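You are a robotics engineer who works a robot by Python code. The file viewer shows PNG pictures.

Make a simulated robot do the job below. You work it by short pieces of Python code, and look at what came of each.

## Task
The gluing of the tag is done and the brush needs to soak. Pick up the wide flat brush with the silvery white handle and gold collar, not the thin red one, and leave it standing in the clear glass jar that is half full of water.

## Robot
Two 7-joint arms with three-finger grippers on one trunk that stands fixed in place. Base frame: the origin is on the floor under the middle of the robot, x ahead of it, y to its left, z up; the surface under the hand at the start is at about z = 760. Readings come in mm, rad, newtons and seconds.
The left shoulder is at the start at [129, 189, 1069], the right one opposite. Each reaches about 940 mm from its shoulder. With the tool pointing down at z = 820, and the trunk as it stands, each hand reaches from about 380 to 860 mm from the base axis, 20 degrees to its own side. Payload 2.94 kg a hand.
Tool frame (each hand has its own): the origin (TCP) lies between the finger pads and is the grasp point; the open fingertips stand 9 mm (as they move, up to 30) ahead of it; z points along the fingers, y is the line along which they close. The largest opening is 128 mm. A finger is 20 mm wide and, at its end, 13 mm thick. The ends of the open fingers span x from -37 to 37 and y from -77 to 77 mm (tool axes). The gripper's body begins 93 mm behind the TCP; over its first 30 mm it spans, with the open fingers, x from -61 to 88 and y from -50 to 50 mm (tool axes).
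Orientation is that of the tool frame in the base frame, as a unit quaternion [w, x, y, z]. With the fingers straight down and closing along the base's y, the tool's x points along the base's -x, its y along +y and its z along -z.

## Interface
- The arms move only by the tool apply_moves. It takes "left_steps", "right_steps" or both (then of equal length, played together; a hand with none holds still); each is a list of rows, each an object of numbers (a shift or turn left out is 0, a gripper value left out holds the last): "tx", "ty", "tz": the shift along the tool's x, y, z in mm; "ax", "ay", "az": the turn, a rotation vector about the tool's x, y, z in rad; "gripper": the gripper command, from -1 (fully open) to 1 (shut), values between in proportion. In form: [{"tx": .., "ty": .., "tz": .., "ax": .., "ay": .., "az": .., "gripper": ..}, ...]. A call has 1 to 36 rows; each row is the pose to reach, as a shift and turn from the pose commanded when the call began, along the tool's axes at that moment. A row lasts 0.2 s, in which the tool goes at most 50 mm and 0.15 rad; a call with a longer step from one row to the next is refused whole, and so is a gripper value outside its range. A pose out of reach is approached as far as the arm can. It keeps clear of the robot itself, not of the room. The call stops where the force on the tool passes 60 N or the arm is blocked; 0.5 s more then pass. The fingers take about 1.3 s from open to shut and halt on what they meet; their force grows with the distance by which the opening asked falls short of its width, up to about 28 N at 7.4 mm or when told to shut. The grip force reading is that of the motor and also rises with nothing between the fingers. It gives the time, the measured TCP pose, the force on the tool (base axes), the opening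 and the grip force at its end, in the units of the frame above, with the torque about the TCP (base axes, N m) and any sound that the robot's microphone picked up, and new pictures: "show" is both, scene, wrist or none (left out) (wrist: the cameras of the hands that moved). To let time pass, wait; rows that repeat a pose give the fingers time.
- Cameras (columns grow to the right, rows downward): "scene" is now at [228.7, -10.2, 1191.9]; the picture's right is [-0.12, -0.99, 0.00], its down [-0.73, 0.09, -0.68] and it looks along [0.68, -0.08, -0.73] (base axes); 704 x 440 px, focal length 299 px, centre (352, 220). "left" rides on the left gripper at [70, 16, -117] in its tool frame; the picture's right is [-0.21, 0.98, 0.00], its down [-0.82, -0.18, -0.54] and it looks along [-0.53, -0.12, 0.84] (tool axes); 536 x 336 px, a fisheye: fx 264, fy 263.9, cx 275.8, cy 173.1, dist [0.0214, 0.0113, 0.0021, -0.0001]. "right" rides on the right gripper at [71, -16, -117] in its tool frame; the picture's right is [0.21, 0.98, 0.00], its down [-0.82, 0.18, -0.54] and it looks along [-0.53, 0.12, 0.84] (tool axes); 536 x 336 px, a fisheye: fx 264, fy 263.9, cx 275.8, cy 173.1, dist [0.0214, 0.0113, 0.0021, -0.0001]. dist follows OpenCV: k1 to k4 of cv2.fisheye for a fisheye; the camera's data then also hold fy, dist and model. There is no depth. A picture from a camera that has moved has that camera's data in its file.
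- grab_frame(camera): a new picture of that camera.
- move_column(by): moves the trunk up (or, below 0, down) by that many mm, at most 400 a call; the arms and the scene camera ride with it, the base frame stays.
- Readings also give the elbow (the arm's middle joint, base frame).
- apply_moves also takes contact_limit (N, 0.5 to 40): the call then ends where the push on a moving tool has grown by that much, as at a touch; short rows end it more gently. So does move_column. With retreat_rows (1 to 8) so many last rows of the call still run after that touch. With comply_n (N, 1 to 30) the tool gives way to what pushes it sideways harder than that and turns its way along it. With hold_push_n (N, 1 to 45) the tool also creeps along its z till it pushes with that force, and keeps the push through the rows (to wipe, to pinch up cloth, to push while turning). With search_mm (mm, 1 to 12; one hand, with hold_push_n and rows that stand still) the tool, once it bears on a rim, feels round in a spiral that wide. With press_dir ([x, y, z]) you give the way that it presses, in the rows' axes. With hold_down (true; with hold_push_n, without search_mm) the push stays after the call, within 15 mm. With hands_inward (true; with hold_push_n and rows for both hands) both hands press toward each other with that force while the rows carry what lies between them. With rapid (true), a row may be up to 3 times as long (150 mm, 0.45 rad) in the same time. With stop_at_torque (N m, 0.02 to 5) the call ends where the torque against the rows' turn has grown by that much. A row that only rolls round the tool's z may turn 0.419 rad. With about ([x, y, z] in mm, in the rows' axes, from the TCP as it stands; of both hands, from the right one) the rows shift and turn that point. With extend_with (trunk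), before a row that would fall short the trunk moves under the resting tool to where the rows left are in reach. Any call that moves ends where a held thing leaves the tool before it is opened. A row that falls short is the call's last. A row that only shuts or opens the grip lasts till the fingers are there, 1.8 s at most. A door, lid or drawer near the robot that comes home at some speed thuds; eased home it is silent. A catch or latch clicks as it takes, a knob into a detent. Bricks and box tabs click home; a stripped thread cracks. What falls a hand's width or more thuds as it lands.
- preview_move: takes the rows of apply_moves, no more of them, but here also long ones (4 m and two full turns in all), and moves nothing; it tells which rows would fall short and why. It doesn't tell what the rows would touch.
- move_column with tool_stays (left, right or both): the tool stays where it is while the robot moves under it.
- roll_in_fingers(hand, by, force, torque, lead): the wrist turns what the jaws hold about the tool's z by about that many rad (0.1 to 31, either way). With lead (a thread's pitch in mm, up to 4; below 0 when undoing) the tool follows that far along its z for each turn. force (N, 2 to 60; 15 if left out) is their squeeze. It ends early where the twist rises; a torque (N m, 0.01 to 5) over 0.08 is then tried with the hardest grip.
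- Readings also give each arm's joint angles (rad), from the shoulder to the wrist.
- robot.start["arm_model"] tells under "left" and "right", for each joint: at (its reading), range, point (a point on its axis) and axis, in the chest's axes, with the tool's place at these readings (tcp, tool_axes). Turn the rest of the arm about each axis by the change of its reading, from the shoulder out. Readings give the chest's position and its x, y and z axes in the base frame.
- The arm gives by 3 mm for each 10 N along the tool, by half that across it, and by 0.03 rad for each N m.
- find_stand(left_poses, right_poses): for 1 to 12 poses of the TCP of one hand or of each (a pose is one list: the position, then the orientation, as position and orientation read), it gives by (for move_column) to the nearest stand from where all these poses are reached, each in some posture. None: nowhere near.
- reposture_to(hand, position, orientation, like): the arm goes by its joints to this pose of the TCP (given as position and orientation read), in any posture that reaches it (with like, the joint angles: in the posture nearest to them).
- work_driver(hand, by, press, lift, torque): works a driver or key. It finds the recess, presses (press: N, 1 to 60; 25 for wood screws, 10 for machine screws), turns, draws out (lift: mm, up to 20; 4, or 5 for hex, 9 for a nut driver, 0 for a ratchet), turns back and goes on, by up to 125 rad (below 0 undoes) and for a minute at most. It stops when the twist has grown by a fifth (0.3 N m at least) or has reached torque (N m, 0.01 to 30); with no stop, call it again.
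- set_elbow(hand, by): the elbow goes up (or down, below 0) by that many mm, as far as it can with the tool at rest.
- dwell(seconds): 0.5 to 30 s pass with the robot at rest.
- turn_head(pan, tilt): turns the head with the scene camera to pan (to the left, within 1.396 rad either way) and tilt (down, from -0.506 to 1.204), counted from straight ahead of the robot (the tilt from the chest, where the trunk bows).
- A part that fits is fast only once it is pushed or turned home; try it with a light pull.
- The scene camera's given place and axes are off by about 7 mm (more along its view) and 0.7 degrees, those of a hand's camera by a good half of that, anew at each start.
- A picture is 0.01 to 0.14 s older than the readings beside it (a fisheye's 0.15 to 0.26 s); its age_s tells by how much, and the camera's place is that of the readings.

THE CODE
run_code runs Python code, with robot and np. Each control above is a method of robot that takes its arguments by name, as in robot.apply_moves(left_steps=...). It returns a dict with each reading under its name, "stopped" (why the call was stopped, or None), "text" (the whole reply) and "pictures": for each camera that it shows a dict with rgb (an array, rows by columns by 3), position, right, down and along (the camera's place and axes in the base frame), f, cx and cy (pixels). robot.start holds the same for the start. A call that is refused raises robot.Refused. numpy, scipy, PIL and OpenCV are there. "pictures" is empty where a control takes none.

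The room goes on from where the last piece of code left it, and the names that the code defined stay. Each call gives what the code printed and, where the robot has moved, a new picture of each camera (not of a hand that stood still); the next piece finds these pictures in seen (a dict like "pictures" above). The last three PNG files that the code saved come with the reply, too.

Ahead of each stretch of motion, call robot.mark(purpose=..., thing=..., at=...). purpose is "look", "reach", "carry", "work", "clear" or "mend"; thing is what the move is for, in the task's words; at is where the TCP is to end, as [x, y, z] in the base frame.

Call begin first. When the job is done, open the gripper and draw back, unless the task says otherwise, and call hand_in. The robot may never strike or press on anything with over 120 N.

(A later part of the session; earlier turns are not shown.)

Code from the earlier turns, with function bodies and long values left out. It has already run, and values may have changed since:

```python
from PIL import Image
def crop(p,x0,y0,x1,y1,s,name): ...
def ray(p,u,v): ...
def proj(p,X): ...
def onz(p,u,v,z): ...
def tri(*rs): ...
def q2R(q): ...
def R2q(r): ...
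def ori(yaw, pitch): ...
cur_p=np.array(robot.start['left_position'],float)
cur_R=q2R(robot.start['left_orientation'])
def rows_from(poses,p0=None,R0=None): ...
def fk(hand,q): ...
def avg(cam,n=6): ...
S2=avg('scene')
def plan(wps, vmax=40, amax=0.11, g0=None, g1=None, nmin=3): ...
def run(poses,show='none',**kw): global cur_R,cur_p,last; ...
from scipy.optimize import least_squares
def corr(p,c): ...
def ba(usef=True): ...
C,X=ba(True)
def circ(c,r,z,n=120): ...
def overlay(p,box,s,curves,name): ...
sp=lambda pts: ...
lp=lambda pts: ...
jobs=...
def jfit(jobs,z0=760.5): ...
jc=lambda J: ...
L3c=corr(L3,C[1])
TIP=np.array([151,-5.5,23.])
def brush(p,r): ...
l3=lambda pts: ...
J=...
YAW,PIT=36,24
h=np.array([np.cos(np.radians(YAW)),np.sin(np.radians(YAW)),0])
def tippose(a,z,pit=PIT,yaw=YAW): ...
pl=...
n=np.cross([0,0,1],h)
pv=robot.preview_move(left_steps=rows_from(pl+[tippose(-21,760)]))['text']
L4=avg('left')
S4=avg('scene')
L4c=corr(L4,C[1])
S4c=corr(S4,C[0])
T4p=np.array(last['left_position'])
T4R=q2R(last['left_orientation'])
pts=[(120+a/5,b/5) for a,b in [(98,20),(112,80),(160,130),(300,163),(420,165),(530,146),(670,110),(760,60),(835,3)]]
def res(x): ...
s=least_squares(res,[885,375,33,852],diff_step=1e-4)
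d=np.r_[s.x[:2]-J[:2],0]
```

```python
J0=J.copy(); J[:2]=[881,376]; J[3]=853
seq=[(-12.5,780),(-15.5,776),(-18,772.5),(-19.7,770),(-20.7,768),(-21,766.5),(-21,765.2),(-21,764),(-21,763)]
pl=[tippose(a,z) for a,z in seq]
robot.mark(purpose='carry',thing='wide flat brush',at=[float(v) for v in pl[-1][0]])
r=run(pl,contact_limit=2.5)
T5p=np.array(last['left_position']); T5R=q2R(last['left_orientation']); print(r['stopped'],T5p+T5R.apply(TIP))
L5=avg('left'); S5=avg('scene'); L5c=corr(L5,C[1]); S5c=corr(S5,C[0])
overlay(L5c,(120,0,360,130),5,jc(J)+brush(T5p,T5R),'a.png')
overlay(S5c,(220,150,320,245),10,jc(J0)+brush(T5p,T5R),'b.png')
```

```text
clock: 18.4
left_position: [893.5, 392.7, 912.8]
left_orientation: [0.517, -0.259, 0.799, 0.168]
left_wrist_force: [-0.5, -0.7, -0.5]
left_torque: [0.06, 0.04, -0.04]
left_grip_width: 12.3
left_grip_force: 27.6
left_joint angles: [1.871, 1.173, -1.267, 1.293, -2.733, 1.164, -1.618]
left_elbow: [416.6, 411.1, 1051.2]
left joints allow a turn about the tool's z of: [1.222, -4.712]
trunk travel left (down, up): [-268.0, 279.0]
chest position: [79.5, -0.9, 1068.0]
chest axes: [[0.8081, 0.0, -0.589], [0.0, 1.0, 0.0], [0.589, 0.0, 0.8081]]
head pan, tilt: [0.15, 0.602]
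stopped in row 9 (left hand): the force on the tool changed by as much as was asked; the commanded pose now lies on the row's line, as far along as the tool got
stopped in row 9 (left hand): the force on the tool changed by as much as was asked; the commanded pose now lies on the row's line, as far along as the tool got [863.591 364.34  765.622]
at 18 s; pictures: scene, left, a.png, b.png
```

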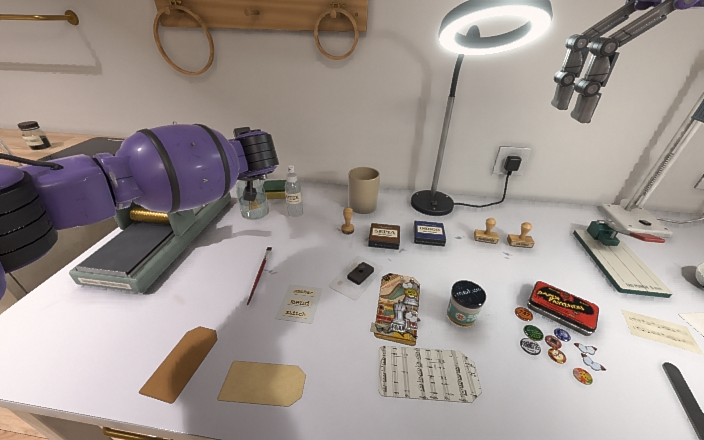

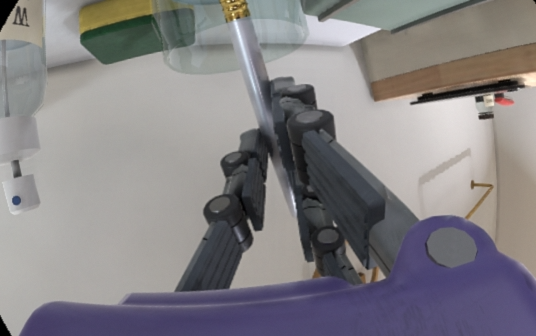

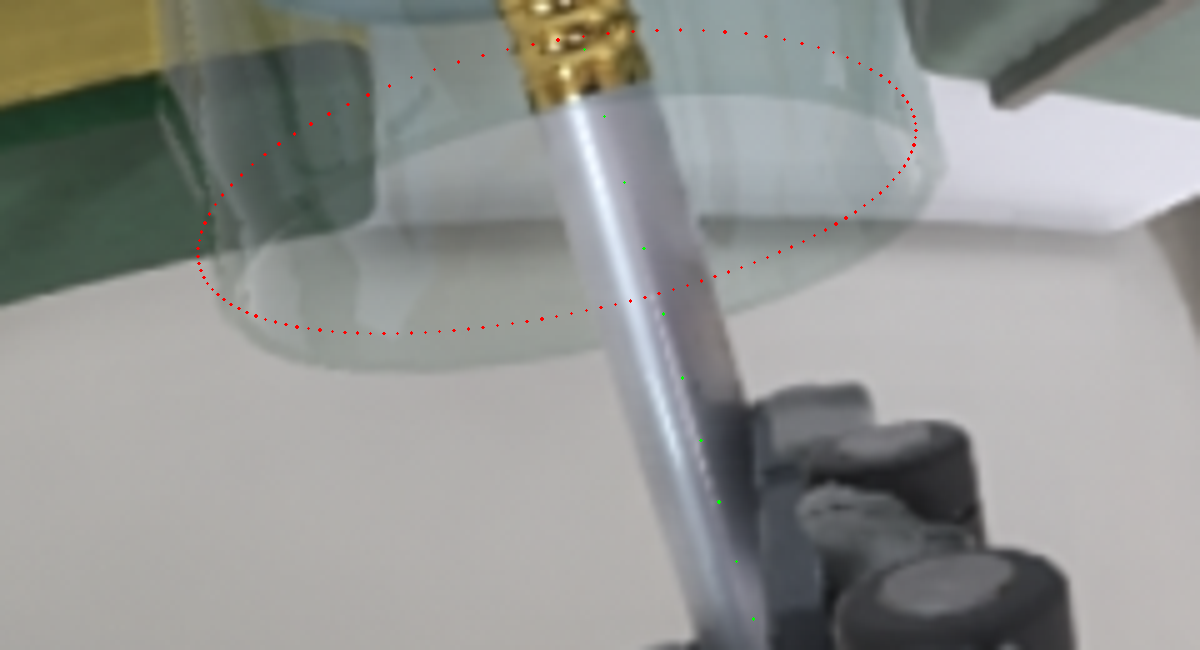

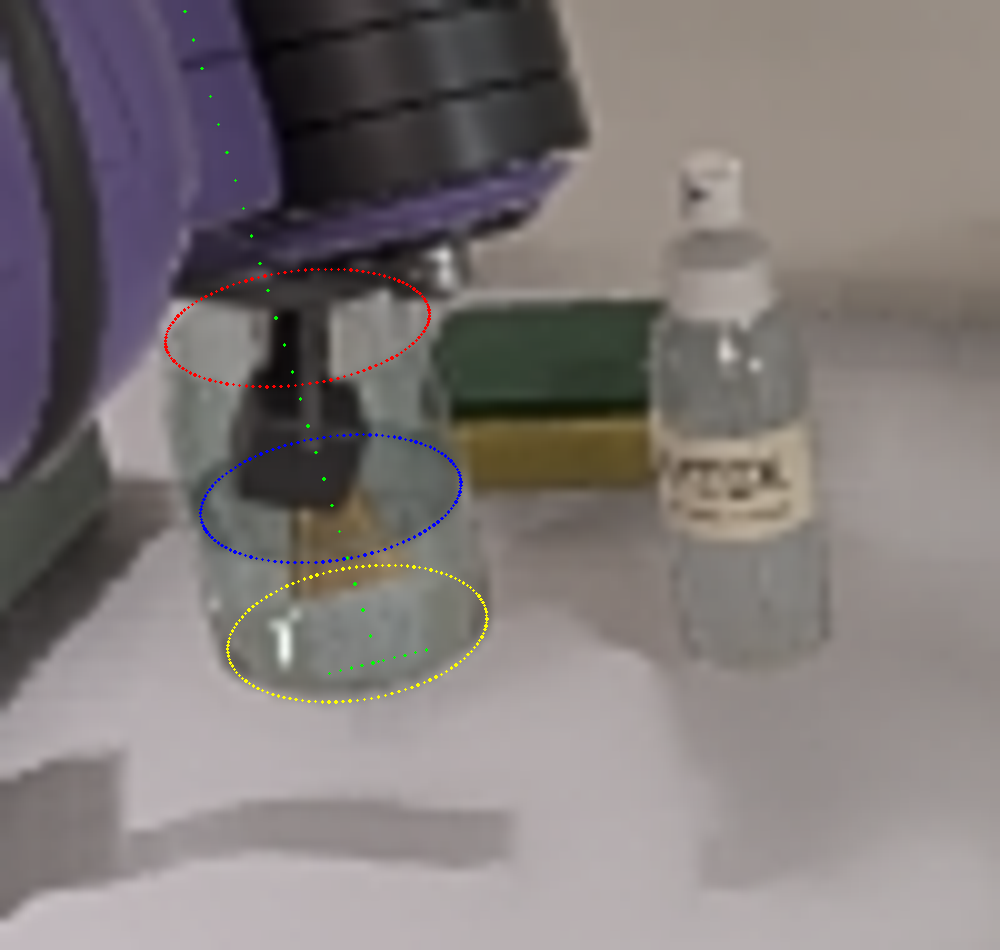

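```python
END=[735,270,1045]
robot.mark(purpose='clear',thing='wide flat brush',at=END)
r=run([(cur_p,cur_R,0.25)])
```

```text
clock: 19.2
left_position: [893.5, 392.6, 912.7]
left_orientation: [0.517, -0.259, 0.799, 0.168]
left_wrist_force: [0.5, -0.3, 0.5]
left_mean force: [-0.03, -0.17, 0.21]
left_torque: [0.01, -0.01, -0.02]
left_grip_width: 48.1
left_grip_force: 0.0
left_joint angles: [1.871, 1.173, -1.267, 1.293, -2.733, 1.164, -1.618]
left_elbow: [416.6, 411.1, 1051.2]
left joints allow a turn about the tool's z of: [1.222, -4.712]
trunk travel left (down, up): [-268.0, 279.0]
chest position: [79.6, -0.9, 1068.0]
chest axes: [[0.8081, 0.0, -0.5891], [0.0, 1.0, 0.0], [0.5891, 0.0, 0.8081]]
head pan, tilt: [0.15, 0.602]
at 19 s; pictures: scene, left
```

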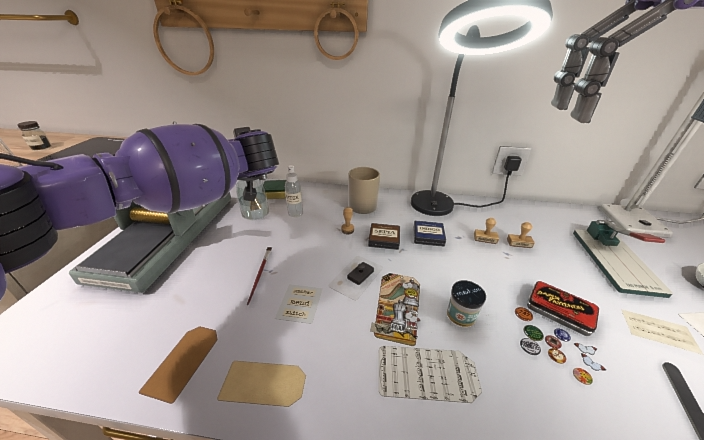

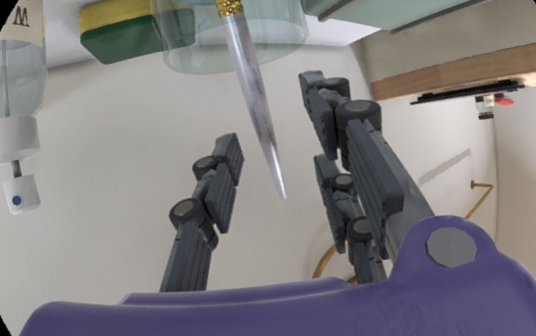

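```python
zt=cur_R.apply([0,0,1])
pl=plan([(cur_p-60*zt+[0,0,6],cur_R),(END,ori(34,36))],vmax=30)
pl=[(p,r_,float(np.interp(p[2],[975,1040],[0.25,-1]))) for p,r_,_ in pl]
for p in pl: print(p[0],round(p[2],2),'crank in tool',p[1].inv().apply(np.array([741,398,929.5])-p[0]),'spray',p[1].inv().apply(np.array([908,272,900])-p[0]))
pv=robot.preview_move(left_steps=rows_from(pl))['text']; print(pv)
if pv.startswith('every'):
    robot.mark(purpose='clear',thing='wide flat brush',at=END)
    r=run(pl)
    S6=avg('scene'); L6=avg('left')
    crop(S6,200,120,330,245,8,'a.png'); crop(L6,160,0,400,180,5,'b.png')
    Image.fromarray(np.vstack([S2['rgb'],S6['rgb']])).resize((1056,1320),Image.BICUBIC).save('c.png')
```

```text
[889.234 389.639 915.645] 0.25 crank in tool [  34.451   93.81  -110.671] spray [  36.238 -106.256  -42.805]
[878.892 382.204 922.575] 0.25 crank in tool [ 35.375  93.782 -96.255] spray [  37.319 -106.301  -28.447]
[862.593 370.403 933.75 ] 0.25 crank in tool [ 37.34   93.761 -73.341] spray [  39.339 -106.329   -5.553]
[844.832 357.308 946.629] 0.25 crank in tool [ 40.45   93.861 -47.796] spray [  41.977 -106.175   20.165]
[827.555 344.235 960.144] 0.25 crank in tool [ 44.282  94.204 -22.053] spray [  44.597 -105.691   46.337]
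[810.706 331.182 974.224] 0.25 crank in tool [48.072 94.853  3.973] spray [  46.511 -104.822   72.987]
[794.209 318.146 988.77 ] -0.01 crank in tool [51.132 95.846 30.328] spray [  47.131 -103.536  100.085]
[ 777.99   305.124 1003.682] -0.3 crank in tool [52.902 97.21  56.999] spray [  46.007 -101.817  127.539]
[ 761.974  292.11  1018.861] -0.59 crank in tool [52.965 98.953 83.91 ] spray [ 42.831 -99.667 155.203]
[ 747.671  280.404 1032.67 ] -0.86 crank in tool [ 51.331 100.842 108.229] spray [ 38.083 -97.377 180.124]
[ 738.694  273.034 1041.401] -1.0 crank in tool [ 49.428 102.18  123.531] spray [ 34.166 -95.775 195.754]
[ 735.  270. 1045.] -1.0 crank in tool [ 48.446 102.762 129.82 ] spray [ 32.348 -95.082 202.166]
every row is in reach
clock: 22.0
left_position: [733.6, 269.3, 1043.0]
left_orientation: [0.436, -0.259, 0.852, 0.133]
left_wrist_force: [0.5, 0.0, -0.1]
left_torque: [0.0, 0.01, 0.0]
left_grip_width: 127.6
left_grip_force: 0.1
left_joint angles: [2.07, 1.321, -1.1, 1.894, -2.344, 1.751, -1.646]
left_elbow: [389.2, 436.3, 1122.3]
left joints allow a turn about the tool's z of: [0.0, -5.061]
trunk travel left (down, up): [-268.0, 279.0]
chest position: [79.5, -0.9, 1068.0]
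chest axes: [[0.8081, 0.0, -0.589], [0.0, 1.0, 0.0], [0.589, 0.0, 0.8081]]
head pan, tilt: [0.15, 0.602]
at 22 s; pictures: scene, left, a.png, b.png, c.png
```

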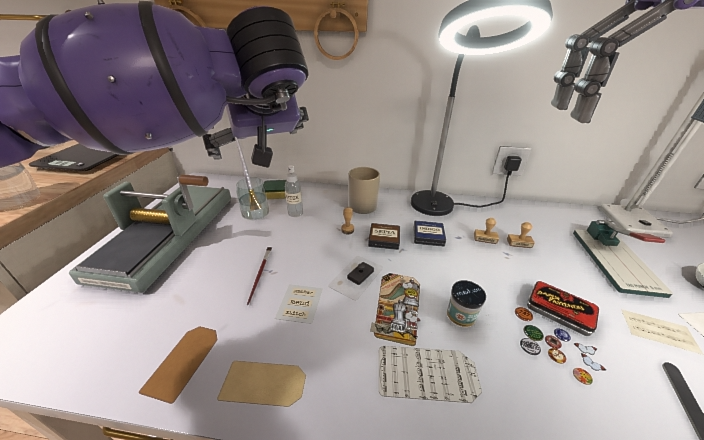

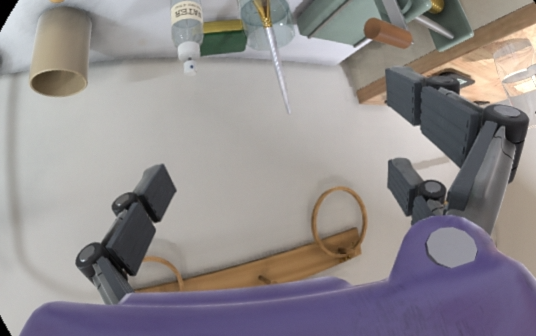

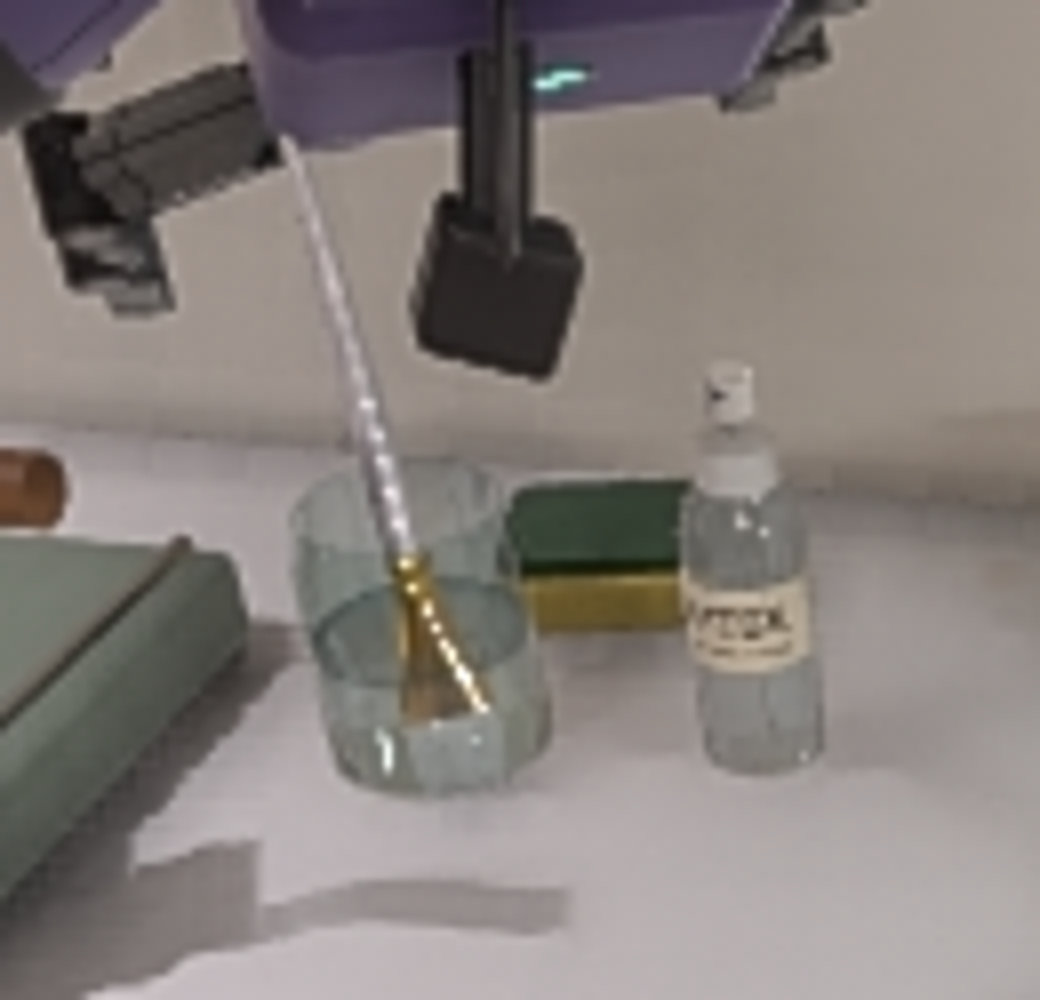

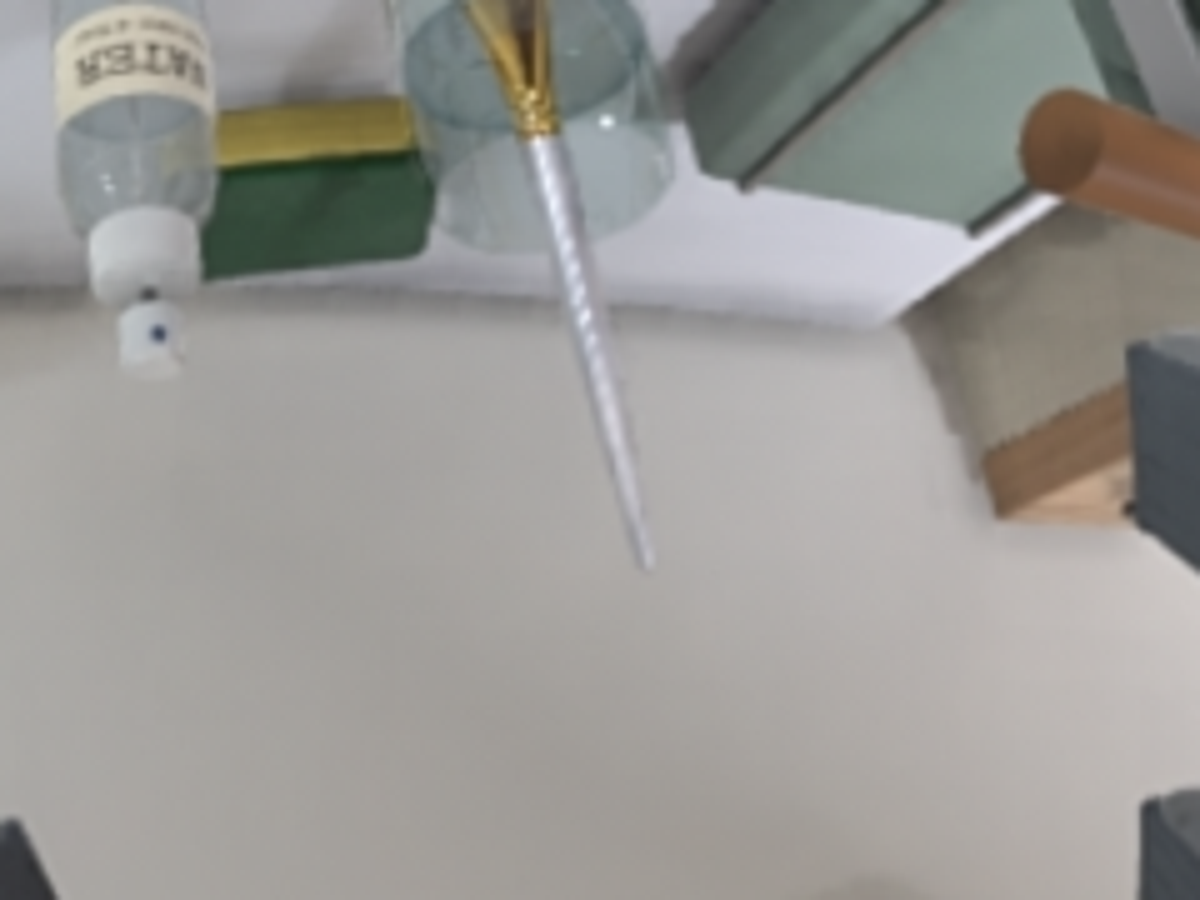

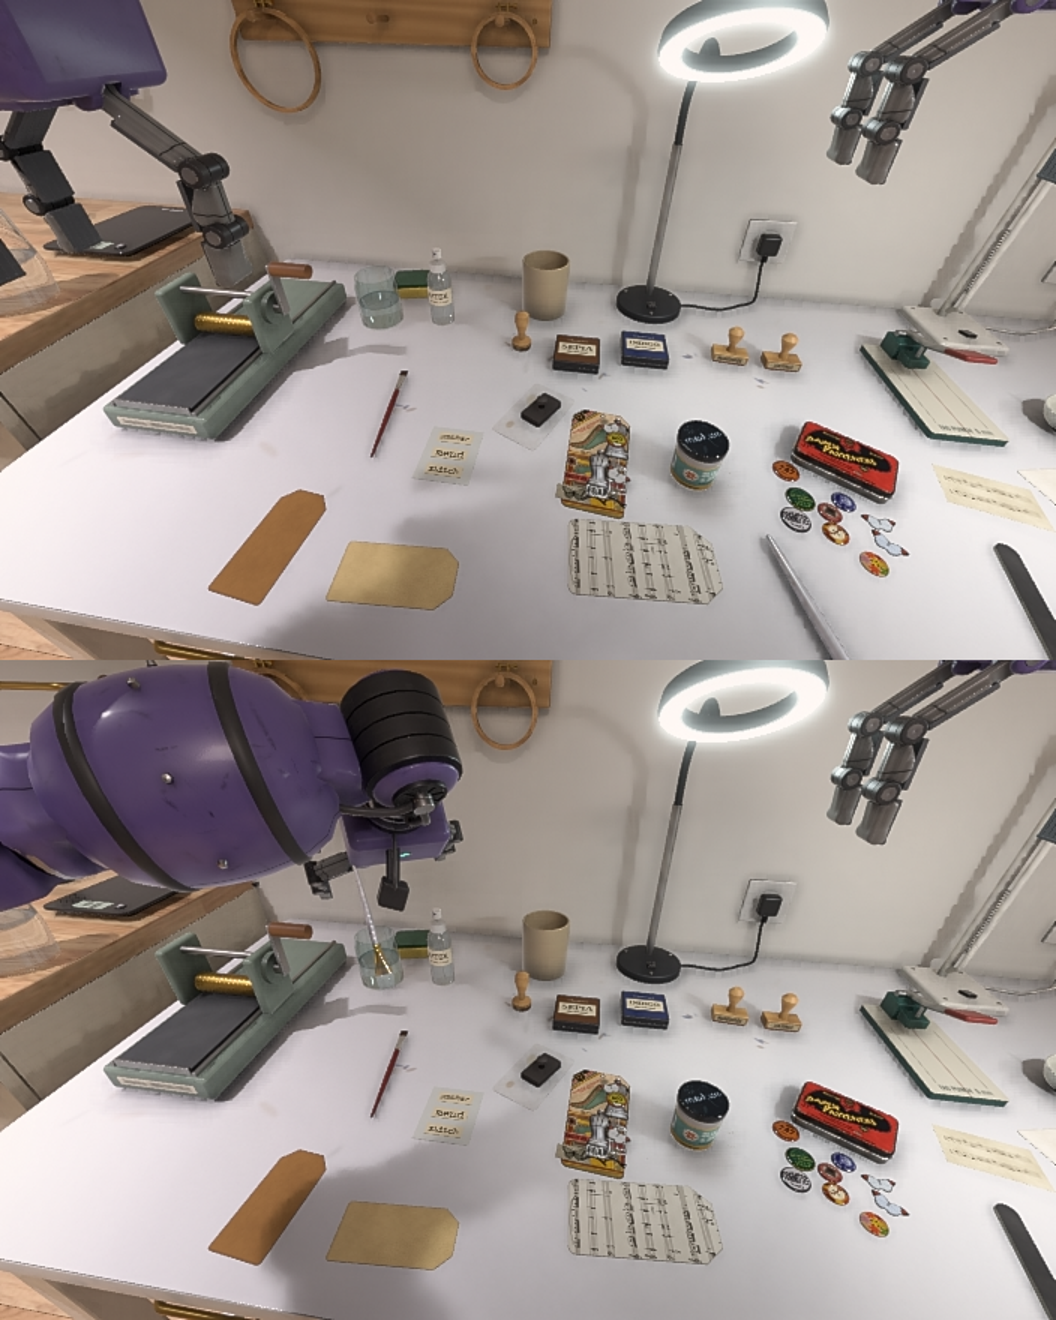

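Request:
hand_in()

```text
Handed in.
```

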